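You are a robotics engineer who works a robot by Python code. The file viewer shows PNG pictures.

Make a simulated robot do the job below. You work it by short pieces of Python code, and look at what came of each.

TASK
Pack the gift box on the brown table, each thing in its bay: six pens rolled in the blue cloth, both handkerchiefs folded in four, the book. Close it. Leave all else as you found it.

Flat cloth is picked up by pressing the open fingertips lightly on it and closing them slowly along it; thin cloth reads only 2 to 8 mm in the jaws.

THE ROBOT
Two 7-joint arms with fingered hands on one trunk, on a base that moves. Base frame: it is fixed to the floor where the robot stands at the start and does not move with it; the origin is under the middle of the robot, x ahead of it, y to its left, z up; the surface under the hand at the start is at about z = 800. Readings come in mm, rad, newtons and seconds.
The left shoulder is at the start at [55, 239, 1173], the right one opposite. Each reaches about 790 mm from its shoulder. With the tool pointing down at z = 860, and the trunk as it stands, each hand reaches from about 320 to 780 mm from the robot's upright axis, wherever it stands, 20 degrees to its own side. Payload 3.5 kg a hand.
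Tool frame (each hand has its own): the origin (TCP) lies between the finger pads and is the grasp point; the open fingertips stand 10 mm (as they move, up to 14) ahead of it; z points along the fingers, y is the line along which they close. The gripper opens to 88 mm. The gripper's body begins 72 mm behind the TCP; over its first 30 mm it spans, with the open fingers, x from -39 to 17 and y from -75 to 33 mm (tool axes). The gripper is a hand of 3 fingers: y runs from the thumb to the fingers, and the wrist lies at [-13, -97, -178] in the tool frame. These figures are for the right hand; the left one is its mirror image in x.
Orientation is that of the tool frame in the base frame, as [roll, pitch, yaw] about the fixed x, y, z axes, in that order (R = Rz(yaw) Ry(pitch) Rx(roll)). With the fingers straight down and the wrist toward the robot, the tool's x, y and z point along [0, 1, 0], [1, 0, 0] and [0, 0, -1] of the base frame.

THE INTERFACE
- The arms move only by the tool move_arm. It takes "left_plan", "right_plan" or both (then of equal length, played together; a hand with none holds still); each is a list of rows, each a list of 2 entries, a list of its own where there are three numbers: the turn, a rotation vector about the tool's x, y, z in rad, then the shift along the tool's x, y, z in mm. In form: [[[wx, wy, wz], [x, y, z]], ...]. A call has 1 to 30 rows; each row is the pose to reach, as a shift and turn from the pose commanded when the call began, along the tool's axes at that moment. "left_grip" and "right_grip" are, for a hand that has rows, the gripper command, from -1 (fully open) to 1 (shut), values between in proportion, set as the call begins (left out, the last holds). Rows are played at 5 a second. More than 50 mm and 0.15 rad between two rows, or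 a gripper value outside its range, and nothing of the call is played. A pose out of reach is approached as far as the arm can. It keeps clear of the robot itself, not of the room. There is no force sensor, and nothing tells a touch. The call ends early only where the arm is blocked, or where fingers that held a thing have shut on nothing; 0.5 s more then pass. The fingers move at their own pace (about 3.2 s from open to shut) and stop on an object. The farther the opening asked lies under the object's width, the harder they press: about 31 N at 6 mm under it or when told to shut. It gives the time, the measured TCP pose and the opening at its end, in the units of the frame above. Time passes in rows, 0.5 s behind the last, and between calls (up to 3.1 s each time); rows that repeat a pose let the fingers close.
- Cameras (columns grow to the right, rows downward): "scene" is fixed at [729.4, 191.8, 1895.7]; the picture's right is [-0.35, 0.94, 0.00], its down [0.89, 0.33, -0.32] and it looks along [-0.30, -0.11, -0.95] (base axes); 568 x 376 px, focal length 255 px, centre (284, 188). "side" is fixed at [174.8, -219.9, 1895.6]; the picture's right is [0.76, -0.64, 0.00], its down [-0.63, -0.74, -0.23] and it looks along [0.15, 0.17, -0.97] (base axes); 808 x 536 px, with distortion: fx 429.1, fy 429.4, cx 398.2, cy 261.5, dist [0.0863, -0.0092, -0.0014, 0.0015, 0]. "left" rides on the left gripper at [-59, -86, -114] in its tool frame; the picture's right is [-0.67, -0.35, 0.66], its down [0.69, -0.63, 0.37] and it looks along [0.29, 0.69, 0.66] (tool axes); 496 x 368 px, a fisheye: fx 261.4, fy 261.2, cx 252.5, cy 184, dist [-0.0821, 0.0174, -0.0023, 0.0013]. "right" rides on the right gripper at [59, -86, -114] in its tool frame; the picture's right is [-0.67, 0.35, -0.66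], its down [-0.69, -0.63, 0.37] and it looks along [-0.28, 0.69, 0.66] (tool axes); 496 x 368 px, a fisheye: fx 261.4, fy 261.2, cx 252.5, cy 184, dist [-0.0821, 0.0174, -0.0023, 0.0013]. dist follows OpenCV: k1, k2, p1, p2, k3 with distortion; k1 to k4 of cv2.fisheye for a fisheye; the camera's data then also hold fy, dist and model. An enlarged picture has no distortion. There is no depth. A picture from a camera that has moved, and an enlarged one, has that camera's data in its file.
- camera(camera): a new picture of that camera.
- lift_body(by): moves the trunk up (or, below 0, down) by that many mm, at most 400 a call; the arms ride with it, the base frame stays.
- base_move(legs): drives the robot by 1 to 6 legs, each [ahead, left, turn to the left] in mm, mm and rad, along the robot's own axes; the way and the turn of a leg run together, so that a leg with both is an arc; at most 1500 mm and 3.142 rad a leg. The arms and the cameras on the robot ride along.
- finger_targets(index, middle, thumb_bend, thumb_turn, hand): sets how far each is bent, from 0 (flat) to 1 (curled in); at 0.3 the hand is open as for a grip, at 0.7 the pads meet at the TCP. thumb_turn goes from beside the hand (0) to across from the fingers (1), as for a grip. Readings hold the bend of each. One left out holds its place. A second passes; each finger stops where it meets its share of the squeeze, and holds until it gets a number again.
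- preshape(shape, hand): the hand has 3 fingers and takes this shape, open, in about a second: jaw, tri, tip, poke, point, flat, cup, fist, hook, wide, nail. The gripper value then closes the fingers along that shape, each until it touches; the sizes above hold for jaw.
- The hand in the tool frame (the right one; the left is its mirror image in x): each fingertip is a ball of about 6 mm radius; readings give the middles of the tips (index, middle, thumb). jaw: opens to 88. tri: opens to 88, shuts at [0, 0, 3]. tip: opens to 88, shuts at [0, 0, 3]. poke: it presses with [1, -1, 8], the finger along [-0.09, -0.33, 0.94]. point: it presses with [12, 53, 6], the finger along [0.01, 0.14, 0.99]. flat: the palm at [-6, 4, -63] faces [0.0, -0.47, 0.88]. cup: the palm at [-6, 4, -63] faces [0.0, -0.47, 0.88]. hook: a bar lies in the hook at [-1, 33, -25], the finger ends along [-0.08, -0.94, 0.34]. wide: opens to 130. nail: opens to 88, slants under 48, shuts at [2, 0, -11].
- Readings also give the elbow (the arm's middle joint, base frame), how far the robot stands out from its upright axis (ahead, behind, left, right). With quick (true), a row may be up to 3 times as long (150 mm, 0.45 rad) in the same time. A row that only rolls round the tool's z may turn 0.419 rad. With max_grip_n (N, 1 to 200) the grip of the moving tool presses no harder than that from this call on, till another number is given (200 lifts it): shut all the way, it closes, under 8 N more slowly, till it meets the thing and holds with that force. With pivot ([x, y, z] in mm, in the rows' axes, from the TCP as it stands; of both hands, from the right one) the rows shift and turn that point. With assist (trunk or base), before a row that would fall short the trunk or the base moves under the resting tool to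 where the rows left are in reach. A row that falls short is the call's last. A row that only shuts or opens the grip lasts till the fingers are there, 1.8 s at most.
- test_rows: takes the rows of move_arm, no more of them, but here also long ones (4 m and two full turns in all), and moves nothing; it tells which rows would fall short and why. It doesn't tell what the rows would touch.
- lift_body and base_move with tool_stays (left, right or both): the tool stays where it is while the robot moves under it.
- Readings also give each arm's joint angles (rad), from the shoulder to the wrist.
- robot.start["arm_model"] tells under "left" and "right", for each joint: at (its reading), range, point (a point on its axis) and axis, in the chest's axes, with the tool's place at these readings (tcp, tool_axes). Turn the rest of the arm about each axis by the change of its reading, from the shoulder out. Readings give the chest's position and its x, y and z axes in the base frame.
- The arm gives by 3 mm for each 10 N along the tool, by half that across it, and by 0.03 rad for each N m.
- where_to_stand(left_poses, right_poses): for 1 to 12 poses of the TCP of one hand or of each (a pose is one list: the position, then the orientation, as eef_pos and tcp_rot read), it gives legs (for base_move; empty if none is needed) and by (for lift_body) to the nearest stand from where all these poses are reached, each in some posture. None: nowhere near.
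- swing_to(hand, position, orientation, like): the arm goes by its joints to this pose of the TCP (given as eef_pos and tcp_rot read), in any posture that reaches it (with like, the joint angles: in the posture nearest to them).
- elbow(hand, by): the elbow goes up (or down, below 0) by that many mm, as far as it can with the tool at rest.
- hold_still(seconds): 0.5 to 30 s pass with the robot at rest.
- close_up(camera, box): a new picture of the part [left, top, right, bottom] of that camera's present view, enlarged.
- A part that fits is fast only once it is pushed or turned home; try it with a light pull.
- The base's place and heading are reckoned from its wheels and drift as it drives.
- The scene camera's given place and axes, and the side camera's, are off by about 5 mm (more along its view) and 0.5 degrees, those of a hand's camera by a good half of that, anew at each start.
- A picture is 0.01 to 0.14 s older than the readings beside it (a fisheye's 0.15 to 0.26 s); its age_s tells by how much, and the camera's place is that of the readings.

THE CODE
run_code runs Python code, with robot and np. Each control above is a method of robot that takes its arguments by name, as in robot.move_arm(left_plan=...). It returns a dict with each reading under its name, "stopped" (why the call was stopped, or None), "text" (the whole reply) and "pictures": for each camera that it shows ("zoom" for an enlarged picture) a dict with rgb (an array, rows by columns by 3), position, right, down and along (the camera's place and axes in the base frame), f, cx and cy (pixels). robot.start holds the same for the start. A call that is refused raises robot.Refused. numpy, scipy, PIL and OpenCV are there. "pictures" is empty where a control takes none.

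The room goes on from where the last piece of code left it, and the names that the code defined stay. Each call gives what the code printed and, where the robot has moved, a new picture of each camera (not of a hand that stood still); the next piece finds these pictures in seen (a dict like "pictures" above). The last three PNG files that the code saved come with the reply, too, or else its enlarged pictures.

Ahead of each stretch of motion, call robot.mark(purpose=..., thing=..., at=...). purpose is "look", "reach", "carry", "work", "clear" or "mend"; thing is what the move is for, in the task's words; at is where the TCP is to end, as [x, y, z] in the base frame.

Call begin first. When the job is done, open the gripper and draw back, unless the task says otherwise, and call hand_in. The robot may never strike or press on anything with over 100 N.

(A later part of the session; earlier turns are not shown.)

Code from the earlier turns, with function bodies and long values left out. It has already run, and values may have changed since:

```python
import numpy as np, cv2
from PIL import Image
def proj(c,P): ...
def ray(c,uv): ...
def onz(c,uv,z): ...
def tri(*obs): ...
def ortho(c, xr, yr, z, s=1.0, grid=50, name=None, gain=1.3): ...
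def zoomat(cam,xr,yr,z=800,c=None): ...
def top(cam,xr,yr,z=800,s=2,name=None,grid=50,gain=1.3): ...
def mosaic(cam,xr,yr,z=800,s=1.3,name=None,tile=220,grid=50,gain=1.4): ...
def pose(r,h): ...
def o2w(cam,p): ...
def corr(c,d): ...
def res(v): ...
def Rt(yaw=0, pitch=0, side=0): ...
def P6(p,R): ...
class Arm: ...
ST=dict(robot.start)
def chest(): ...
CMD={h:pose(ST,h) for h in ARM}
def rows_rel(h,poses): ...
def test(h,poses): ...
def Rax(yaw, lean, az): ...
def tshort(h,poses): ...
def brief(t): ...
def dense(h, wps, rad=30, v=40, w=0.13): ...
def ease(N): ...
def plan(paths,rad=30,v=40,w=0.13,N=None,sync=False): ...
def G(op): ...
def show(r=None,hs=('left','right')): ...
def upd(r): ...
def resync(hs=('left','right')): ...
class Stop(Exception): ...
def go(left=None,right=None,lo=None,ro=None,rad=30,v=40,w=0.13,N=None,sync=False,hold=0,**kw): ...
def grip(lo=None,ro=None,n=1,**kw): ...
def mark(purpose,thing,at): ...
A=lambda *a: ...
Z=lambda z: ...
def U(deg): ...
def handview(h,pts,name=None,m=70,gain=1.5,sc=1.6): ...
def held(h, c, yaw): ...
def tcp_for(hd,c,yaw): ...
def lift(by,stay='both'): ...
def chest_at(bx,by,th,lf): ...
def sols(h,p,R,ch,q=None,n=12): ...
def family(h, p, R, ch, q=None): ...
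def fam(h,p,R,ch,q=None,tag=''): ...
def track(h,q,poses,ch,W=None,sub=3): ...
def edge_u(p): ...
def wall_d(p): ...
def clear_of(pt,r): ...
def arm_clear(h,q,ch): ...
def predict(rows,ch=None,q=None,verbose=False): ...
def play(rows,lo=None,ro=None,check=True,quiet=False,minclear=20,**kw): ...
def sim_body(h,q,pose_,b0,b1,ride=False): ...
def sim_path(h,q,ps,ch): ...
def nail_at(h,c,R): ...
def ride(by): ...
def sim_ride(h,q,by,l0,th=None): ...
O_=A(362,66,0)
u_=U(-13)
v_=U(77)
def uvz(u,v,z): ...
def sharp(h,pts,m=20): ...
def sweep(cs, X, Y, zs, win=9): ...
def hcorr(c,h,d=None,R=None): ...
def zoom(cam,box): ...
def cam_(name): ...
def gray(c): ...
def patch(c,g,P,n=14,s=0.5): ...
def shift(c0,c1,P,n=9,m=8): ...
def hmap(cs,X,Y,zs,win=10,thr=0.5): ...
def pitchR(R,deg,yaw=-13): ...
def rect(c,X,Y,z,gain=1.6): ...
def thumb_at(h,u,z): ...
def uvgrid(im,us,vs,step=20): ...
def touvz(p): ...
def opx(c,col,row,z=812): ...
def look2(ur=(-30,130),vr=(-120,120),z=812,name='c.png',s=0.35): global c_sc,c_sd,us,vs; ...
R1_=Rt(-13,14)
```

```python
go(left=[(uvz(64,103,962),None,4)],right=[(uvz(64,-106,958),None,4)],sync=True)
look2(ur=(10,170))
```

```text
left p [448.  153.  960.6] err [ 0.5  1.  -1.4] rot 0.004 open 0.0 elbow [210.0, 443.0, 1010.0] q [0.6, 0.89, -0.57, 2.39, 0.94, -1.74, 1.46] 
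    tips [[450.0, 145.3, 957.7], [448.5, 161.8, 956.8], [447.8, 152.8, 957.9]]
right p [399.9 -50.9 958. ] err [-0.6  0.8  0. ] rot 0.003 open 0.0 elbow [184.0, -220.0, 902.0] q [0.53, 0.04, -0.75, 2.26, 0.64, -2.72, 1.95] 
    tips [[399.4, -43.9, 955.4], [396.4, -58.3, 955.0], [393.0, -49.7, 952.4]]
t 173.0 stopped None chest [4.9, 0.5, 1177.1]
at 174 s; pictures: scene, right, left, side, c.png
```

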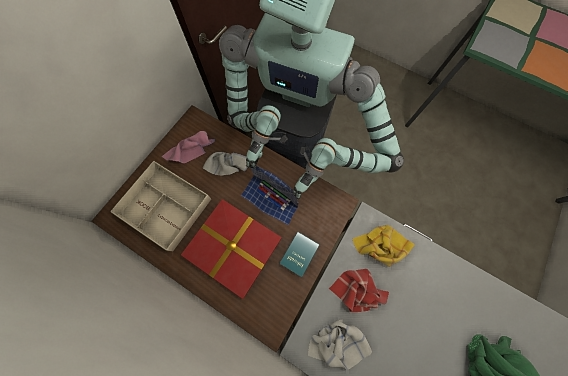

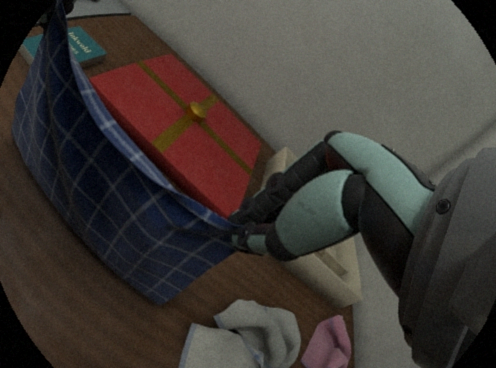

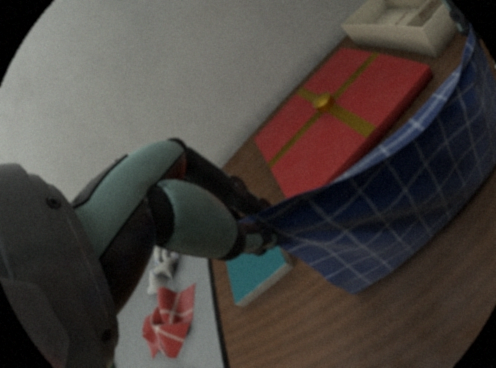

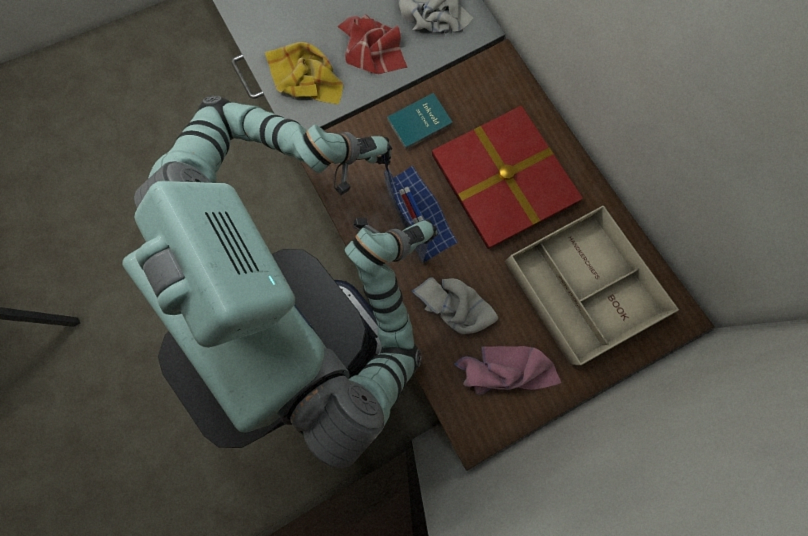

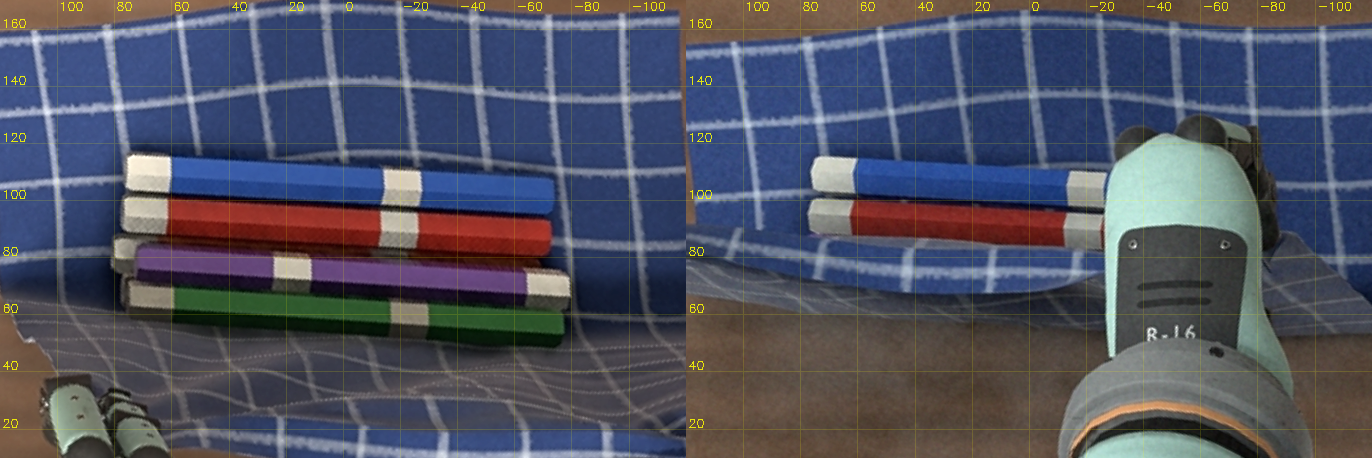

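```python
go(left=[(uvz(92,103,956),None,5)],right=[(uvz(92,-106,952),None,5)],sync=True)
look2(ur=(10,170))
for yR,pt in[(-13,0),(-13,14),(10,5),(20,0)]:
    rows=plan({'left':[(uvz(20,103,930),None),(uvz(-50,103,870),None),(uvz(-88,103,815),Rt(-13,0))],'right':[(uvz(20,-106,925),None),(uvz(-50,-106,865),None),(uvz(-86,-106,815),Rt(yR,pt))]},v=15,sync=True)
    print(yR,pt,brief(robot.test_rows(**{h+'_plan':rows_rel(h,rows[h]) for h in rows})['text'])); predict(rows,verbose=True)
```

```text
left p [474.6 146.8 955.3] err [-0.2  1.1 -0.7] rot 0.002 open 0.0 elbow [222.0, 432.0, 1008.0] q [0.64, 0.85, -0.59, 2.28, 0.92, -1.68, 1.41] 
    tips [[476.6, 139.0, 952.4], [475.1, 155.6, 951.5], [474.4, 146.6, 952.6]]
right p [428.1 -58.  952. ] err [ 0.3 -0.   0. ] rot 0.002 open 0.0 elbow [207.0, -242.0, 914.0] q [0.6, 0.13, -0.72, 2.19, 0.68, -2.62, 1.95] 
    tips [[427.6, -51.0, 949.4], [424.6, -65.4, 949.0], [421.3, -56.8, 946.4]]
t 177.1 stopped None chest [4.9, 0.4, 1177.1]
-13 0  8: joint 4 at its end (1 is at the shoulder); short by 3.0 mm and 0.0 rad; another posture of the arm reaches the last pose
left table/wall clearance [152. 586.] end elbow [-51. 132. 905.] q [-0.37 -0.36 -0.03  2.47  0.53 -1.71 -0.02] max err 22.1
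right table/wall clearance [ 45. 228.] end elbow [  81. -258.  871.] q [ 0.2   0.15 -1.16  2.22  0.49 -2.57  2.23] max err 0.2
-13 14  8: joint 4 at its end (1 is at the shoulder); short by 3.0 mm and 0.0 rad; another posture of the arm reaches the last pose
left table/wall clearance [152. 586.] end elbow [-51. 132. 905.] q [-0.37 -0.36 -0.03  2.47  0.53 -1.71 -0.02] max err 22.1
right table/wall clearance [ 45. 217.] end elbow [  98. -272.  875.] q [ 0.27  0.21 -1.37  2.17  0.27 -2.56  2.37] max err 0.2
10 5  8: joint 4 at its end (1 is at the shoulder); short by 3.0 mm and 0.0 rad; another posture of the arm reaches the last pose
left table/wall clearance [152. 586.] end elbow [-51. 132. 905.] q [-0.37 -0.36 -0.03  2.47  0.53 -1.71 -0.02] max err 22.1
right table/wall clearance [ 45. 178.] end elbow [ 170. -326.  909.] q [ 0.5   0.42 -1.39  2.33  0.53 -2.27  2.12] max err 0.2
20 0  8: joint 4 at its end (1 is at the shoulder); short by 4.0 mm and 0.0 rad; another posture of the arm reaches the last pose
left table/wall clearance [153. 586.] end elbow [-51. 132. 905.] q [-0.37 -0.36 -0.03  2.47  0.53 -1.71 -0.02] max err 22.3
right table/wall clearance [ 45. 168.] end elbow [ 196. -342.  928.] q [ 0.59  0.49 -1.36  2.36  0.66 -2.11  1.95] max err 0.4
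at 177 s; pictures: scene, right, left, side, c.png
```

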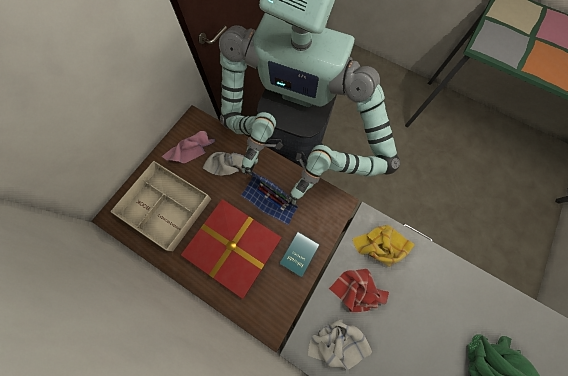

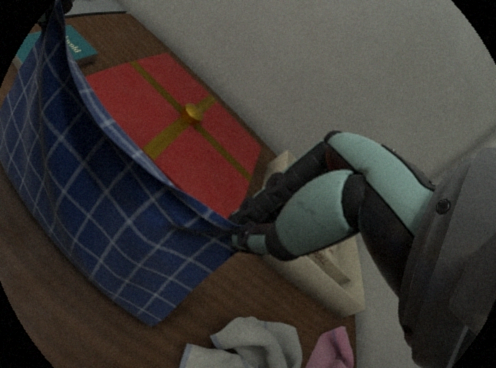

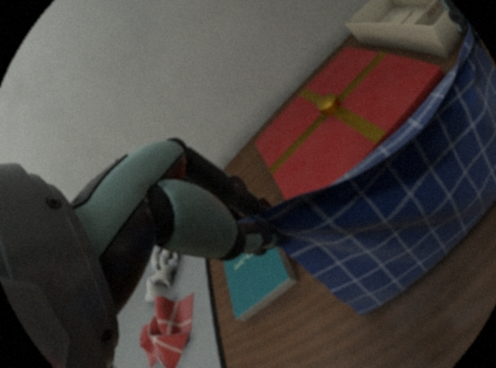

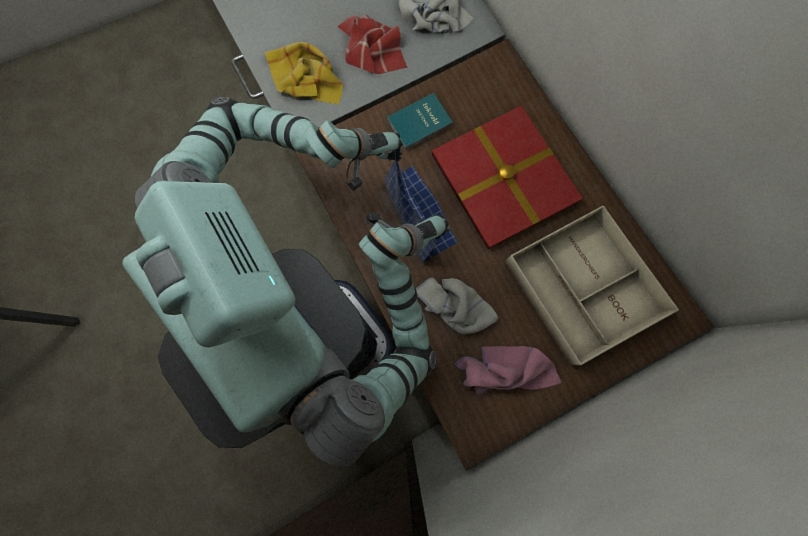

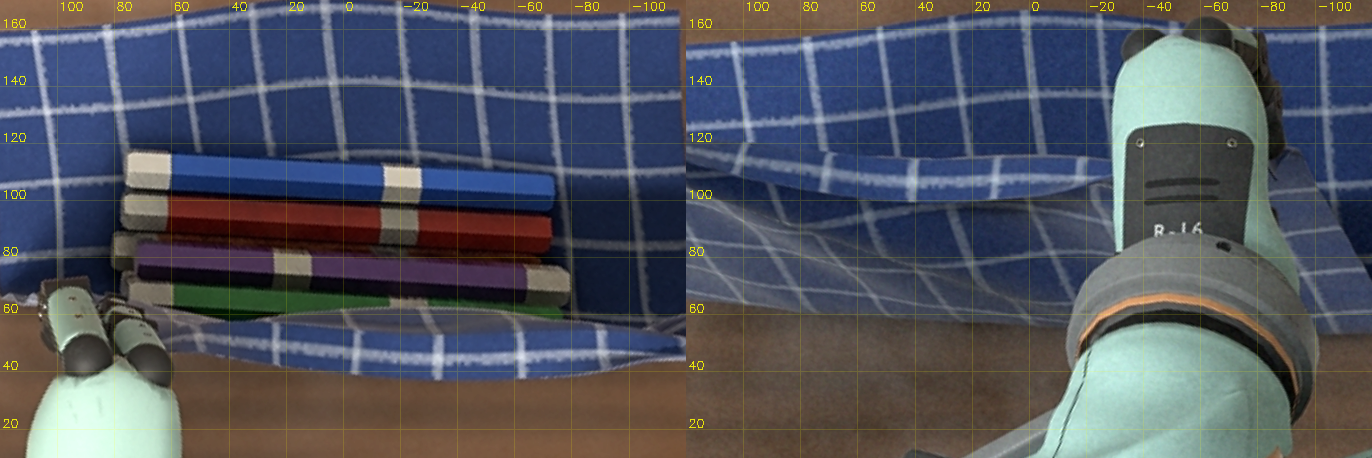

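```python
go(left=[(uvz(116,103,956),None,4)],right=[(uvz(116,-106,953),None,4)],sync=True,quiet=True)
look2(ur=(10,170))
a=handview('left',[uvz(70,75,815)],'a.png',m=200,gain=2)
```

```text
at 179 s; pictures: scene, right, left, side, c.png, a.png
```

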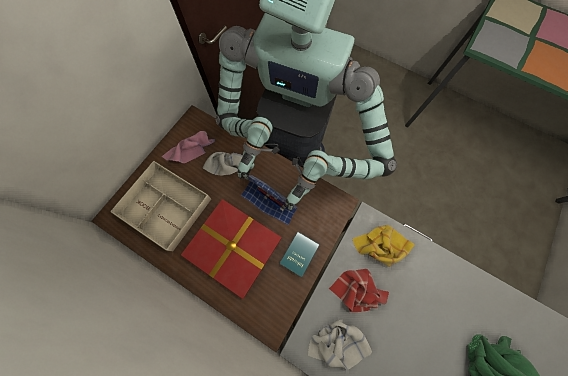

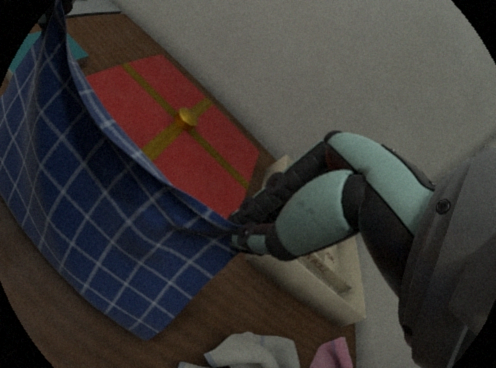

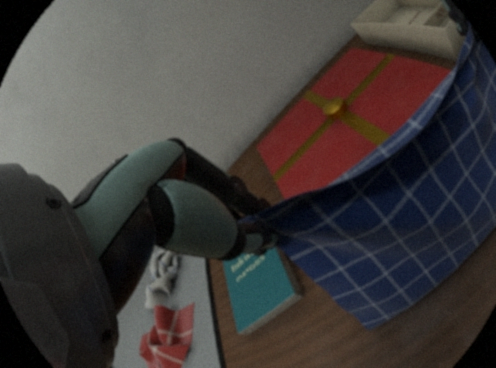

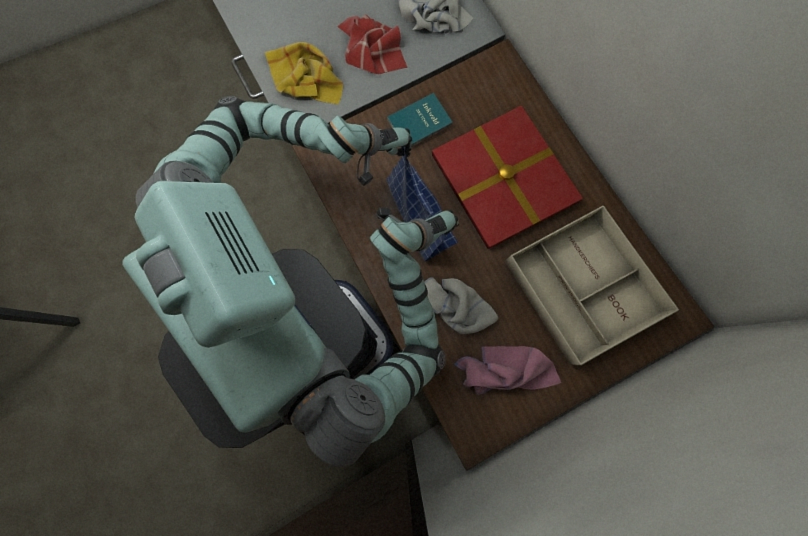

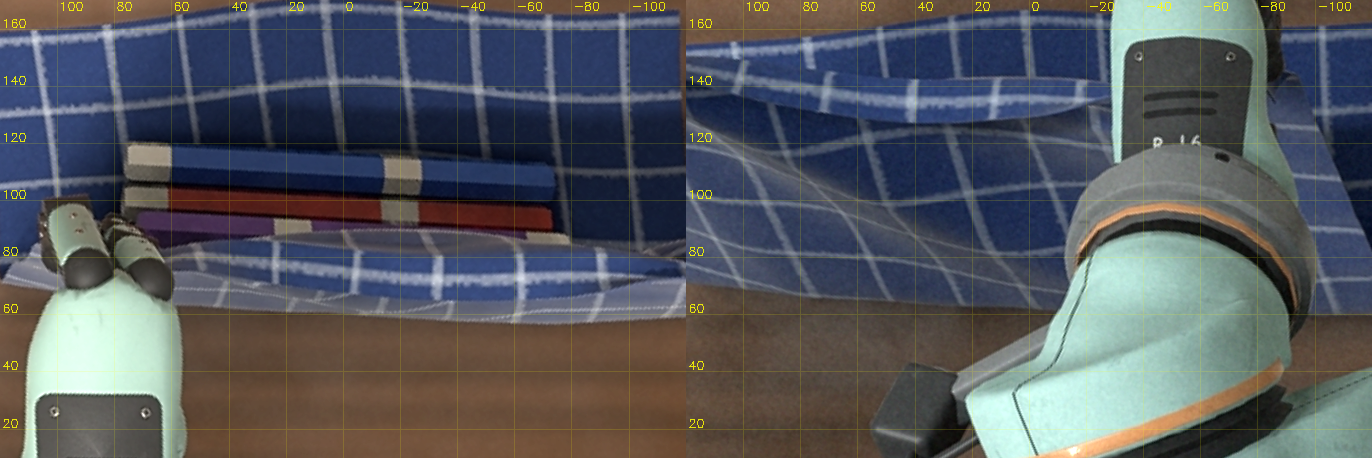

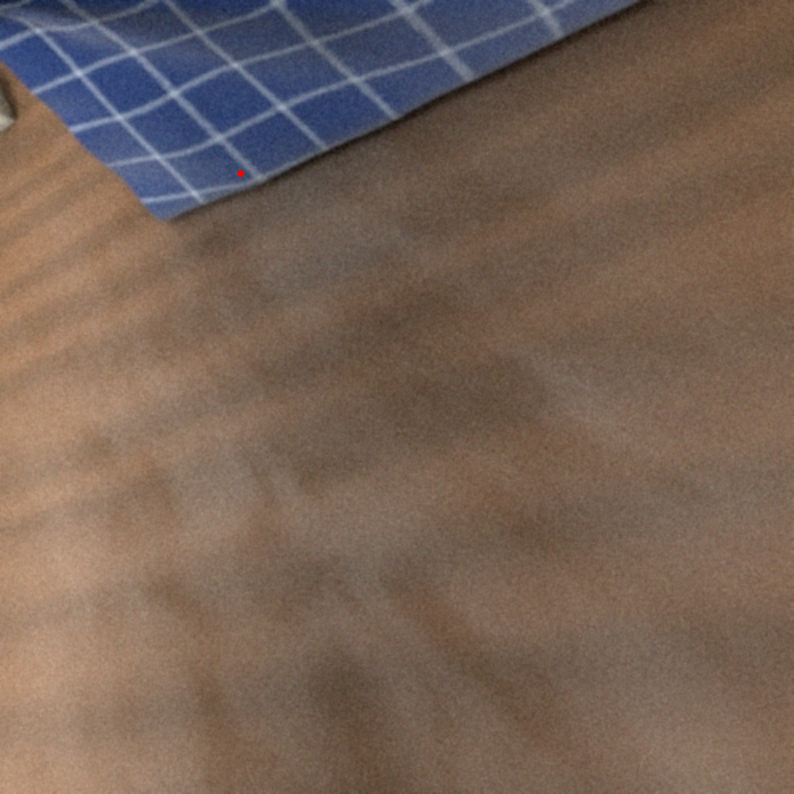

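```python
def tst(rows): return brief(robot.test_rows(**{h+'_plan':rows_rel(h,rows[h]) for h in rows})['text'])
ok=None
for pl,pr,yR in[(-8,0,-5),(-15,0,-5),(-20,0,5)]:
    rows=plan({'left':[(uvz(50,103,925),Rt(-13,0)),(uvz(-10,103,880),Rt(-13,pl)),(uvz(-55,103,835),None),(uvz(-82,103,815),None)],'right':[(uvz(50,-106,922),Rt(-13,10)),(uvz(-10,-106,878),Rt(-9,5)),(uvz(-55,-106,835),Rt(yR,pr)),(uvz(-82,-106,814),None)]},v=16,sync=True)
    t=tst(rows); print(pl,pr,yR,t); predict(rows,verbose=True)
    if t=='OK': ok=rows; break
if ok:
    mark('work','blue cloth: lay the long flap back',uvz(-82,103,815))
    play(ok); look2(ur=(-115,175),s=.45,vr=(-140,140))
```

```text
-8 0 -5 OK
left table/wall clearance [156. 716.] end elbow [114. 472. 987.] q [ 0.24  0.96 -0.76  2.46  0.85 -1.7   1.48] max err 0.2
right table/wall clearance [ 45. 210.] end elbow [ 103. -280.  877.] q [ 0.27  0.23 -1.18  2.25  0.52 -2.46  2.12] max err 0.2
left p [304.6 185.6 813.7] err [-0.7  0.8 -1.3] rot 0.003 open 0.0 elbow [113.0, 472.0, 988.1] q [0.24, 0.97, -0.77, 2.45, 0.83, -1.68, 1.48] 
    tips [[306.1, 177.8, 809.3], [303.8, 194.7, 810.8], [303.4, 185.7, 811.2]]
right p [257.6 -18.1 814.3] err [-0.7  0.7  0.3] rot 0.006 open 0.0 elbow [105.0, -281.0, 878.0] q [0.28, 0.23, -1.19, 2.25, 0.53, -2.47, 2.15] 
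    tips [[256.9, -11.8, 811.2], [254.5, -25.8, 811.8], [249.5, -17.8, 810.5]]
t 183.1 stopped None chest [3.9, 0.5, 1177.8]
at 183 s; pictures: scene, right, left, side, c.png
```

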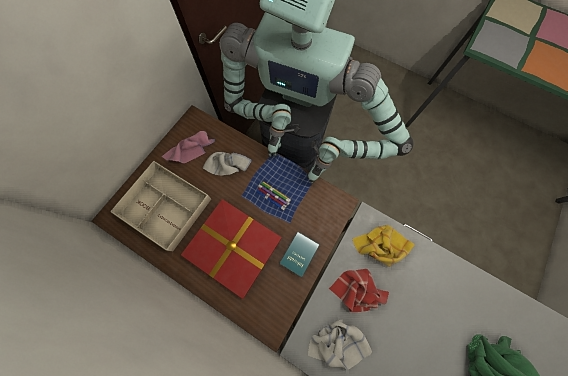

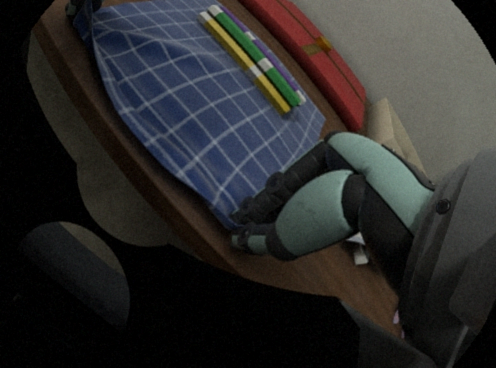

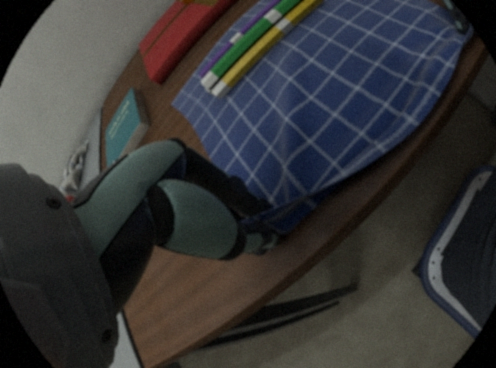

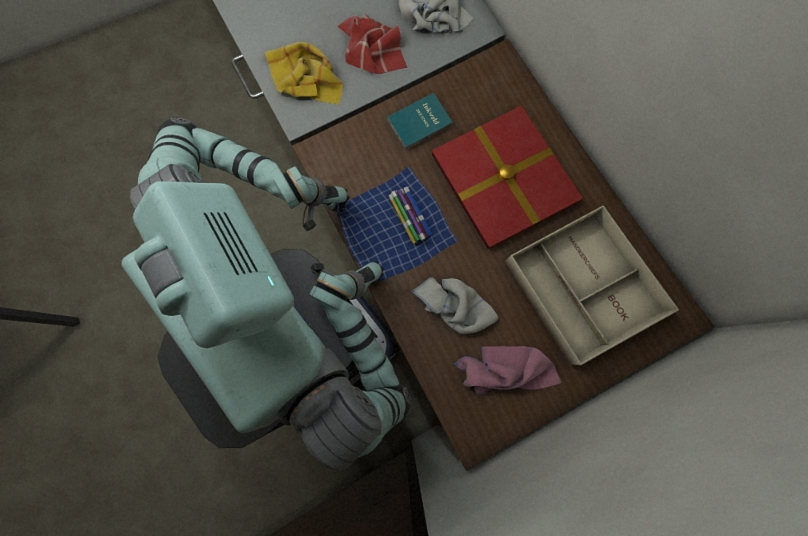

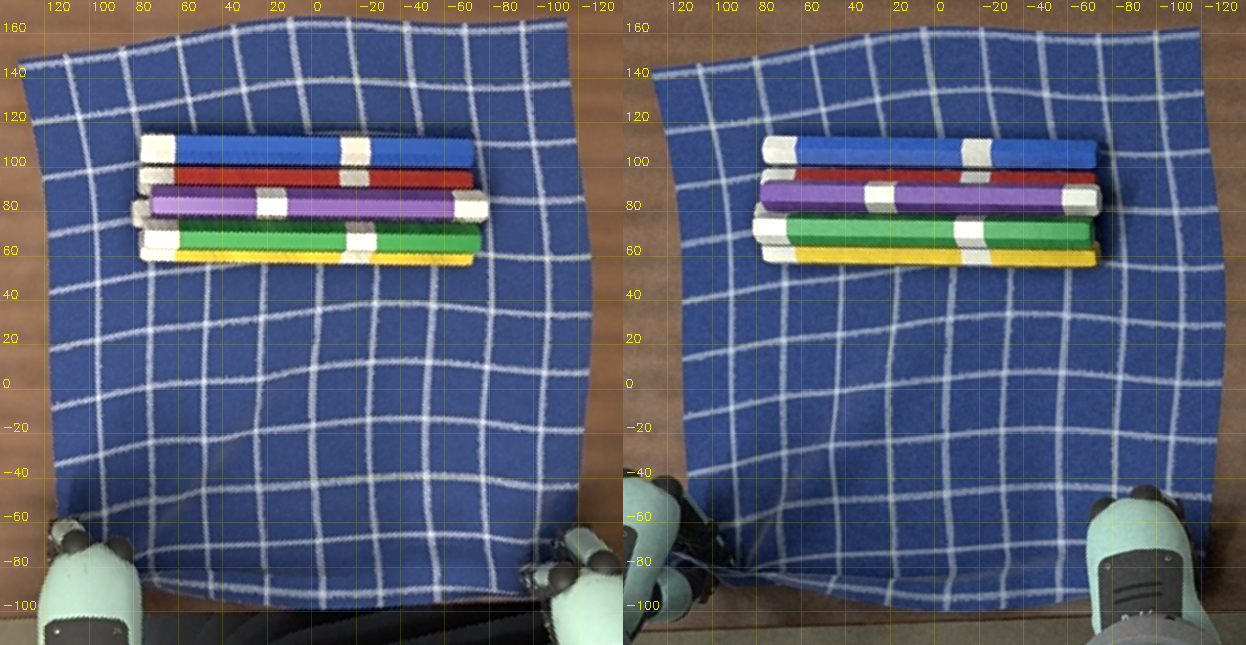

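```python
mark('clear','blue cloth',uvz(-70,103,850))
grip(lo=18,ro=18,quiet=True)
RP={'left':pitchR(Rax(-13,12,-103),8),'right':pitchR(Rax(-13,12,77),8)}; VS={'left':62,'right':-57}
TH={h:np.array(ST[h+'_fingertips'])[2] for h in RP}; print(TH)
def thumb_at(h,u,z): return uvz(u,VS[h],z)-RP[h]@TH[h]
mark('reach','pens',thumb_at('left',127,811))
path={'left':[(uvz(-72,103,845),None,15),(uvz(40,90,865),Rt(-13)),(thumb_at('left',128,850),RP['left']),(thumb_at('left',127,810.5),None,10)],
      'right':[(uvz(-72,-106,845),None,15),(uvz(40,-90,865),Rt(-13)),(thumb_at('right',128,850),RP['right']),(thumb_at('right',127,809.5),None,10)]}
go(left=path['left'],right=path['right'],sync=True,v=30)
look2(ur=(-115,175),s=.45,vr=(-140,140))
```

```text
{'left': array([ -0.3, -17.8,   3.4]), 'right': array([  0.3, -16.2,   2. ])}
left p [516.9  96.  814.9] err [ 0.3  1.  -1.3] rot 0.002 open 17.9 elbow [216.0, 382.0, 958.0] q [0.58, 0.64, -0.72, 1.79, 0.7, -1.13, 1.14] 
    tips [[531.2, 86.9, 813.7], [534.1, 100.1, 812.8], [501.9, 99.2, 811.1]]
right p [488.  -22.8 813.3] err [-0.1 -0.5 -0.3] rot 0.004 open 20.3 elbow [231.0, -299.0, 936.0] q [0.68, 0.35, -0.94, 1.77, 0.45, -1.71, 1.96] 
    tips [[503.9, -20.7, 814.1], [501.8, -34.9, 810.4], [472.8, -18.5, 809.2]]
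t 187.8 stopped None chest [5.2, 0.3, 1177.0]
at 188 s; pictures: scene, right, left, side, c.png
```

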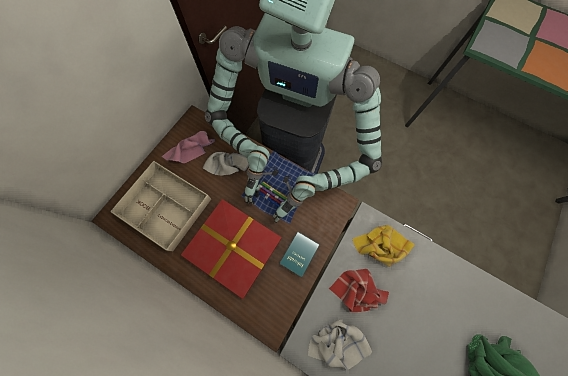

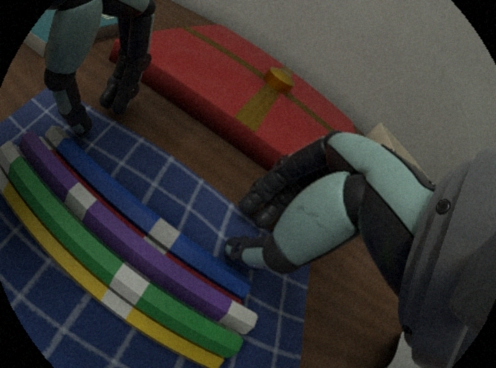

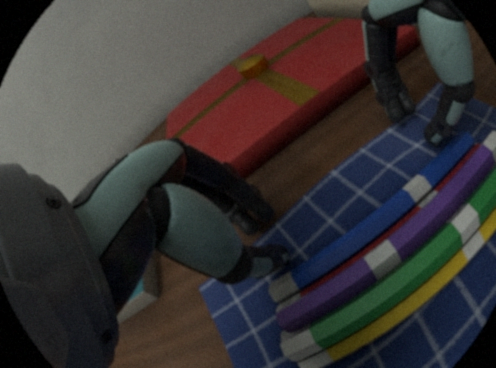

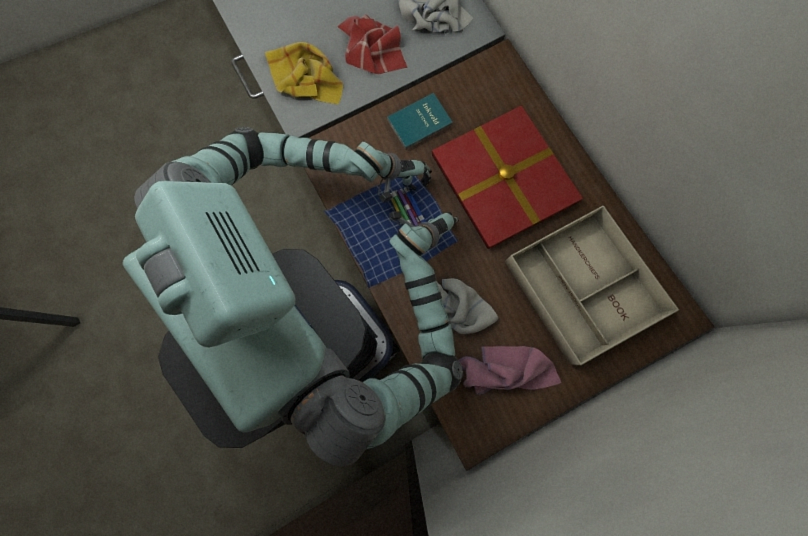

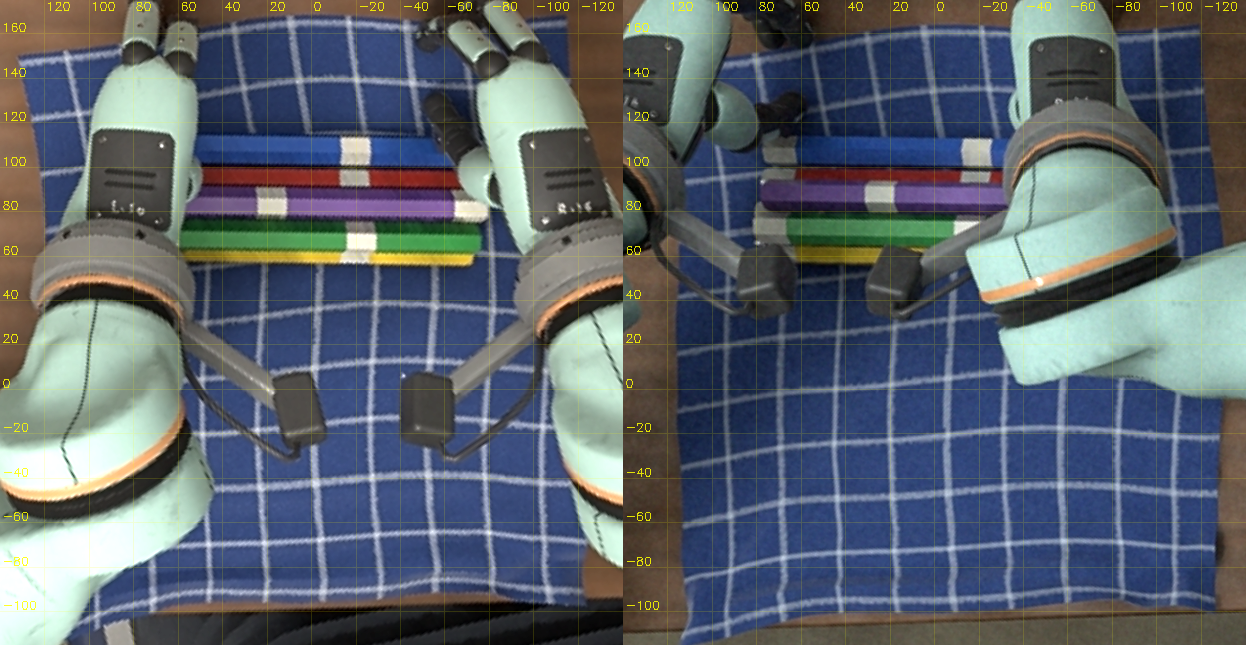

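```python
mark('work','pens: slide the stack on the cloth',thumb_at('left',78,809))
go(left=[(thumb_at('left',120,809.3),None,4),(thumb_at('left',78,809.3),None,5)],right=[(thumb_at('right',120,809.7),None,4),(thumb_at('right',85,809.7),None,5)],sync=True,rad=2)
mark('reach','far hem of the blue cloth',uvz(135,100,832))
go(left=[(thumb_at('left',95,822),None,10),(uvz(135,102,832),Rt(-11),20)],right=[(thumb_at('right',102,822),None,10),(uvz(149,-92,832),Rt(-11),20)],sync=True)
look2(ur=(-115,175),s=.45,vr=(-140,140))
CL=cam_('left'); CR=cam_('right')
us2=np.arange(190,60,-.25); ims=[]
for c,vs2 in((CL,np.arange(150,30,-.25)),(CR,np.arange(-20,-140,-.25))):
    UU,VV=np.meshgrid(us2,vs2,indexing='ij'); ims.append(uvgrid(rect(c,O_[0]+UU*u_[0]+VV*v_[0],O_[1]+UU*u_[1]+VV*v_[1],801.5),us2,vs2))
Image.fromarray(np.hstack(ims)).save('a.png')
```

```text
left p [469.2 106.5 813.6] err [ 0.3  0.5 -1.4] rot 0.002 open 17.9 elbow [182.0, 404.0, 953.0] q [0.47, 0.7, -0.72, 1.97, 0.65, -1.17, 1.21] 
    tips [[483.5, 97.4, 812.4], [486.4, 110.6, 811.5], [455.4, 109.3, 809.8]]
right p [446.8 -12.8 813.7] err [-0.4  0.1 -0.1] rot 0.004 open 20.3 elbow [209.0, -295.0, 921.0] q [0.61, 0.32, -0.97, 1.87, 0.42, -1.82, 2.02] 
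    tips [[462.7, -10.7, 814.5], [460.6, -24.9, 810.8], [431.6, -8.5, 809.6]]
t 190.4 stopped None chest [4.7, 0.3, 1177.5]
left p [516.4 135.7 830.7] err [-0.1  0.7 -1.3] rot 0.007 open 17.9 elbow [239.0, 386.0, 981.0] q [0.68, 0.68, -0.74, 1.82, 0.87, -1.49, 1.22] 
    tips [[530.7, 127.9, 826.2], [533.2, 141.1, 828.1], [502.2, 138.6, 828.9]]
right p [486.6 -57.4 832.1] err [ 0.1 -0.2  0.1] rot 0.0 open 20.3 elbow [243.0, -292.0, 945.0] q [0.72, 0.32, -0.81, 1.76, 0.75, -2.02, 1.84] 
    tips [[502.3, -55.1, 829.7], [500.1, -69.7, 828.9], [470.8, -54.0, 830.1]]
t 192.1 stopped None chest [5.1, 0.2, 1177.5]
at 192 s; pictures: scene, right, left, side, c.png, a.png
```

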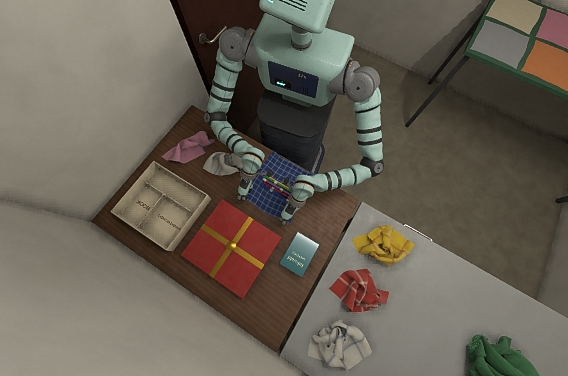

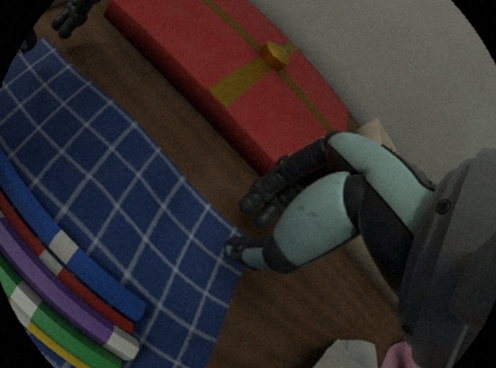

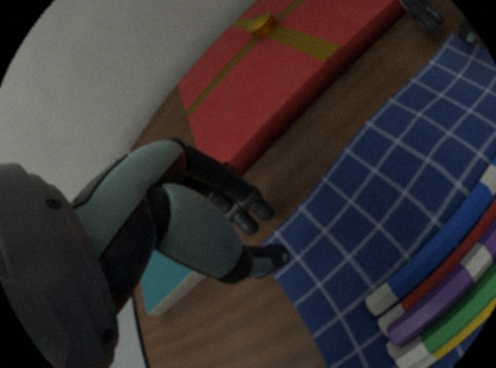

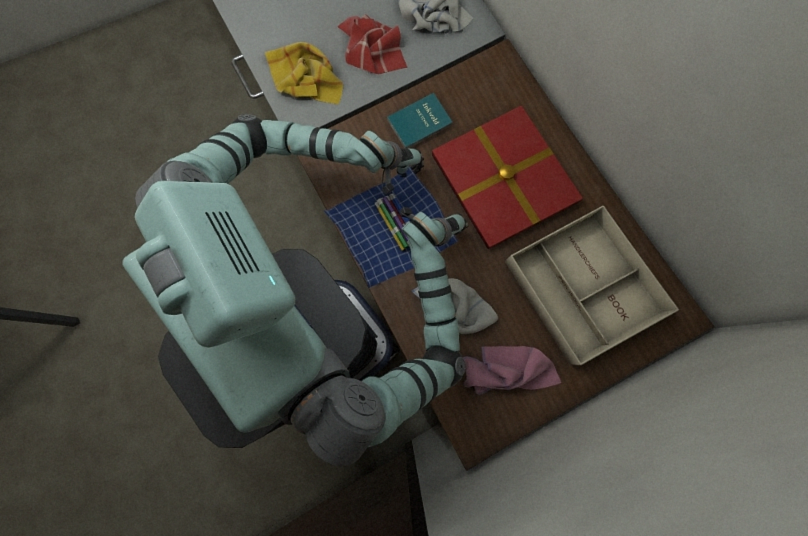

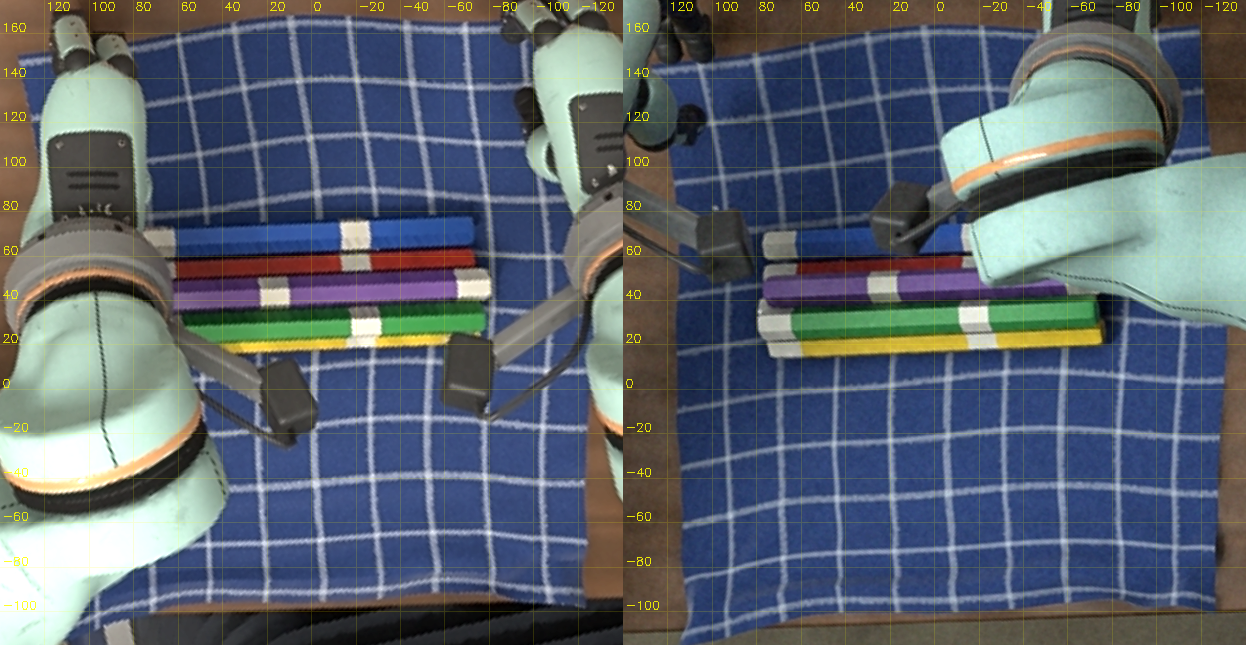

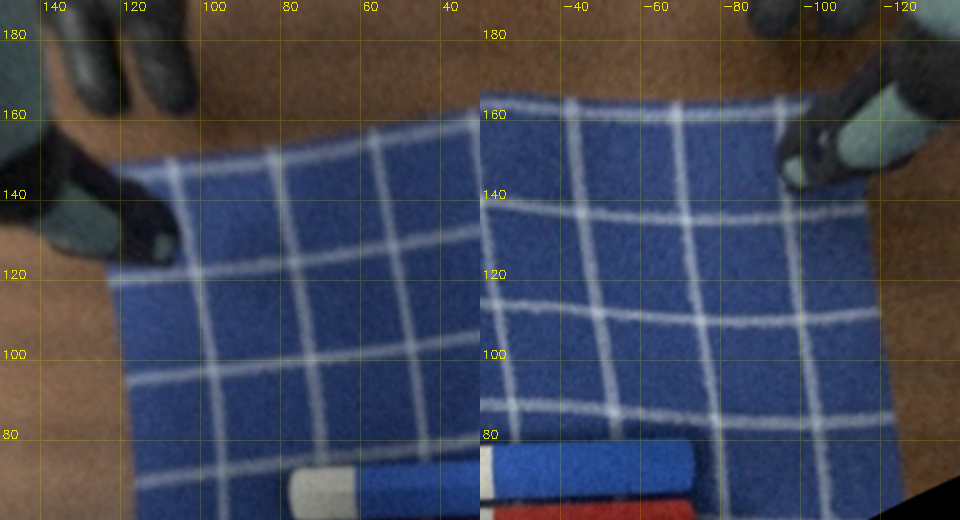

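```python
go(left=[(uvz(138,101,811.3),None,7)],right=[(uvz(152,-92,809.8),None,7)])
go(left=[(uvz(147,101,811.3),None)],right=[(uvz(161,-92,809.8),None)],lo=0,ro=0,N=5,hold=2,max_grip_n=7)
mark('work','blue cloth: far flap over the pens',uvz(130,101,840))
go(left=[(uvz(132,101,838),None,8)],right=[(uvz(144,-92,838),None,8)],max_grip_n=15)
look2(ur=(-115,185),s=.45,vr=(-140,140))
a=handview('left',[CMD['left'][0]],'a.png',m=220,gain=1.8); b=handview('right',[CMD['right'][0]],'b.png',m=220,gain=1.8)
```

```text
left p [519.2 134.2 810.3] err [ 0.   0.8 -1. ] rot 0.004 open 17.9 elbow [236.0, 380.0, 974.0] q [0.67, 0.65, -0.75, 1.76, 0.82, -1.43, 1.2] 
    tips [[533.6, 126.5, 805.8], [535.9, 139.8, 807.7], [505.0, 136.9, 808.5]]
right p [489.4 -57.5 809.9] err [-0.   0.3  0.1] rot 0.002 open 20.3 elbow [241.0, -293.0, 944.0] q [0.72, 0.33, -0.85, 1.71, 0.69, -1.92, 1.82] 
    tips [[505.1, -55.2, 807.5], [502.9, -69.8, 806.7], [473.6, -54.1, 807.9]]
t 193.6 stopped None chest [5.0, 0.3, 1177.5]
left p [527.9 132.  810.9] err [-0.1  0.7 -0.4] rot 0.004 open 0.0 elbow [241.0, 375.0, 975.0] q [0.69, 0.64, -0.75, 1.73, 0.82, -1.42, 1.19] 
    tips [[524.6, 127.7, 808.9], [529.9, 141.9, 806.5], [525.4, 134.9, 808.1]]
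right p [498.1 -59.6 810.4] err [-0.1  0.3  0.6] rot 0.002 open 0.0 elbow [246.0, -293.0, 947.0] q [0.74, 0.33, -0.84, 1.68, 0.69, -1.9, 1.8] 
    tips [[500.6, -52.6, 807.9], [495.2, -68.6, 806.4], [494.8, -60.7, 807.2]]
t 195.5 stopped None chest [4.7, 0.2, 1177.5]
clock: 196.7
left_eef_pos: [518.3, 133.9, 827.6]
left_tcp_rot: [3.142, 0.002, 1.382]
left_opening: 0.0
left_shape: jaw
left_bend: [0.72, 0.72, 0.7, 1.0]
left_fingertips: [[-6.2, -3.0, 1.6], [10.8, -0.9, 4.2], [1.3, 1.5, 1.9]]
left_joint angles: [0.681, 0.661, -0.735, 1.805, 0.859, -1.491, 1.225]
left_elbow: [239.0, 383.0, 978.0]
right_eef_pos: [487.4, -57.1, 828.1]
right_tcp_rot: [3.14, -0.002, 1.379]
right_opening: 0.0
right_shape: jaw
right_bend: [0.71, 0.72, 0.32, 1.0]
right_fingertips: [[7.3, 1.1, 2.5], [-8.1, -2.0, 3.3], [0.4, -1.3, 2.6]]
right_joint angles: [0.726, 0.326, -0.822, 1.754, 0.737, -1.998, 1.84]
right_elbow: [243.0, -293.0, 946.0]
left joints allow a turn about the tool's z of: [4.712, -1.745]
right joints allow a turn about the tool's z of: [0.873, -5.411]
trunk travel left (down, up): [-251.0, 203.0]
robot x, y, heading: [1.6, -1.4, -0.01]
stands out: [550.0, 230.0, 460.0, 360.0]
chest position: [4.9, 0.3, 1177.7]
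chest axes: [[0.9936, -0.0138, -0.1117], [0.0138, 0.9999, -0.0003], [0.1117, -0.0013, 0.9937]]
stopped in row 4 (right hand): the held thing left the tool; the commanded pose is now the measured one
Traceback (most recent call last):
  File "code69", line 5, in <module>
    go(left=[(uvz(132,101,838),None,8)],right=[(uvz(144,-92,838),None,8)],max_grip_n=15)
    ~~^^^^^^^^^^^^^^^^^^^^^^^^^^^^^^^^^^^^^^^^^^^^^^^^^^^^^^^^^^^^^^^^^^^^^^^^^^^^^^^^^^
  File "code10", line 72, in go
    return play(rows,lo,ro,**kw)
  File "code27", line 23, in play
    return _play0(rows,lo,ro,check,quiet,**kw)
  File "code10", line 65, in play
    print(r['text']); resync(list(rows)); raise Stop(r['stopped'])
                                          ^^^^^^^^^^^^^^^^^^^^^^^^
Stop: stopped in row 4 (right hand): the held thing left the tool; the commanded pose is now the measured one
at 197 s; pictures: scene, right, left, side
```

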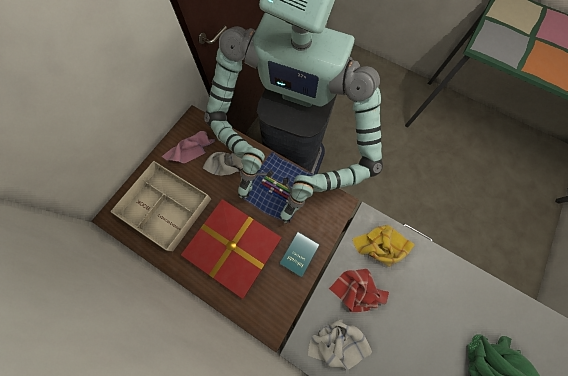

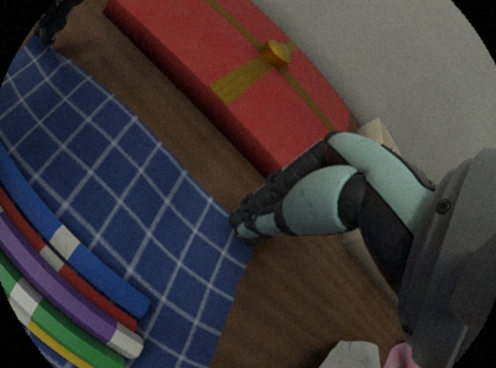

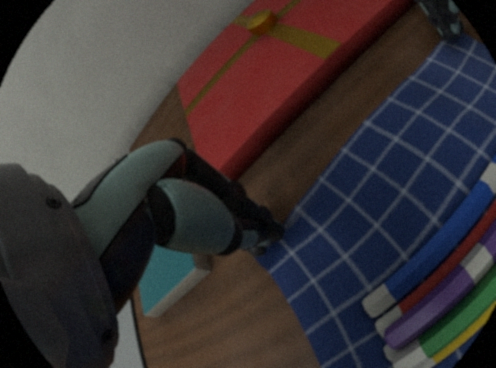

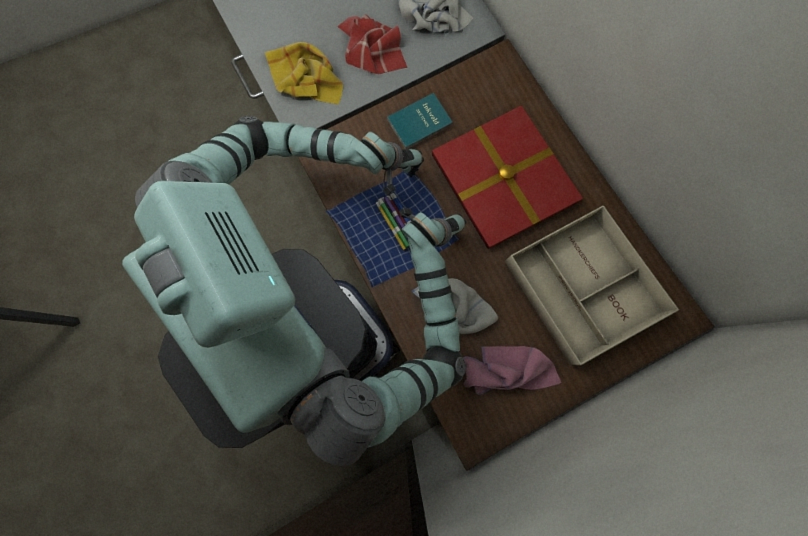

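```python
look2(ur=(-115,195),s=.45,vr=(-140,140))
a=handview('left',[CMD['left'][0]],'a.png',m=160,gain=2); b=handview('right',[CMD['right'][0]],'b.png',m=160,gain=2)
```

```text
at 199 s; pictures: c.png, a.png, b.png
```

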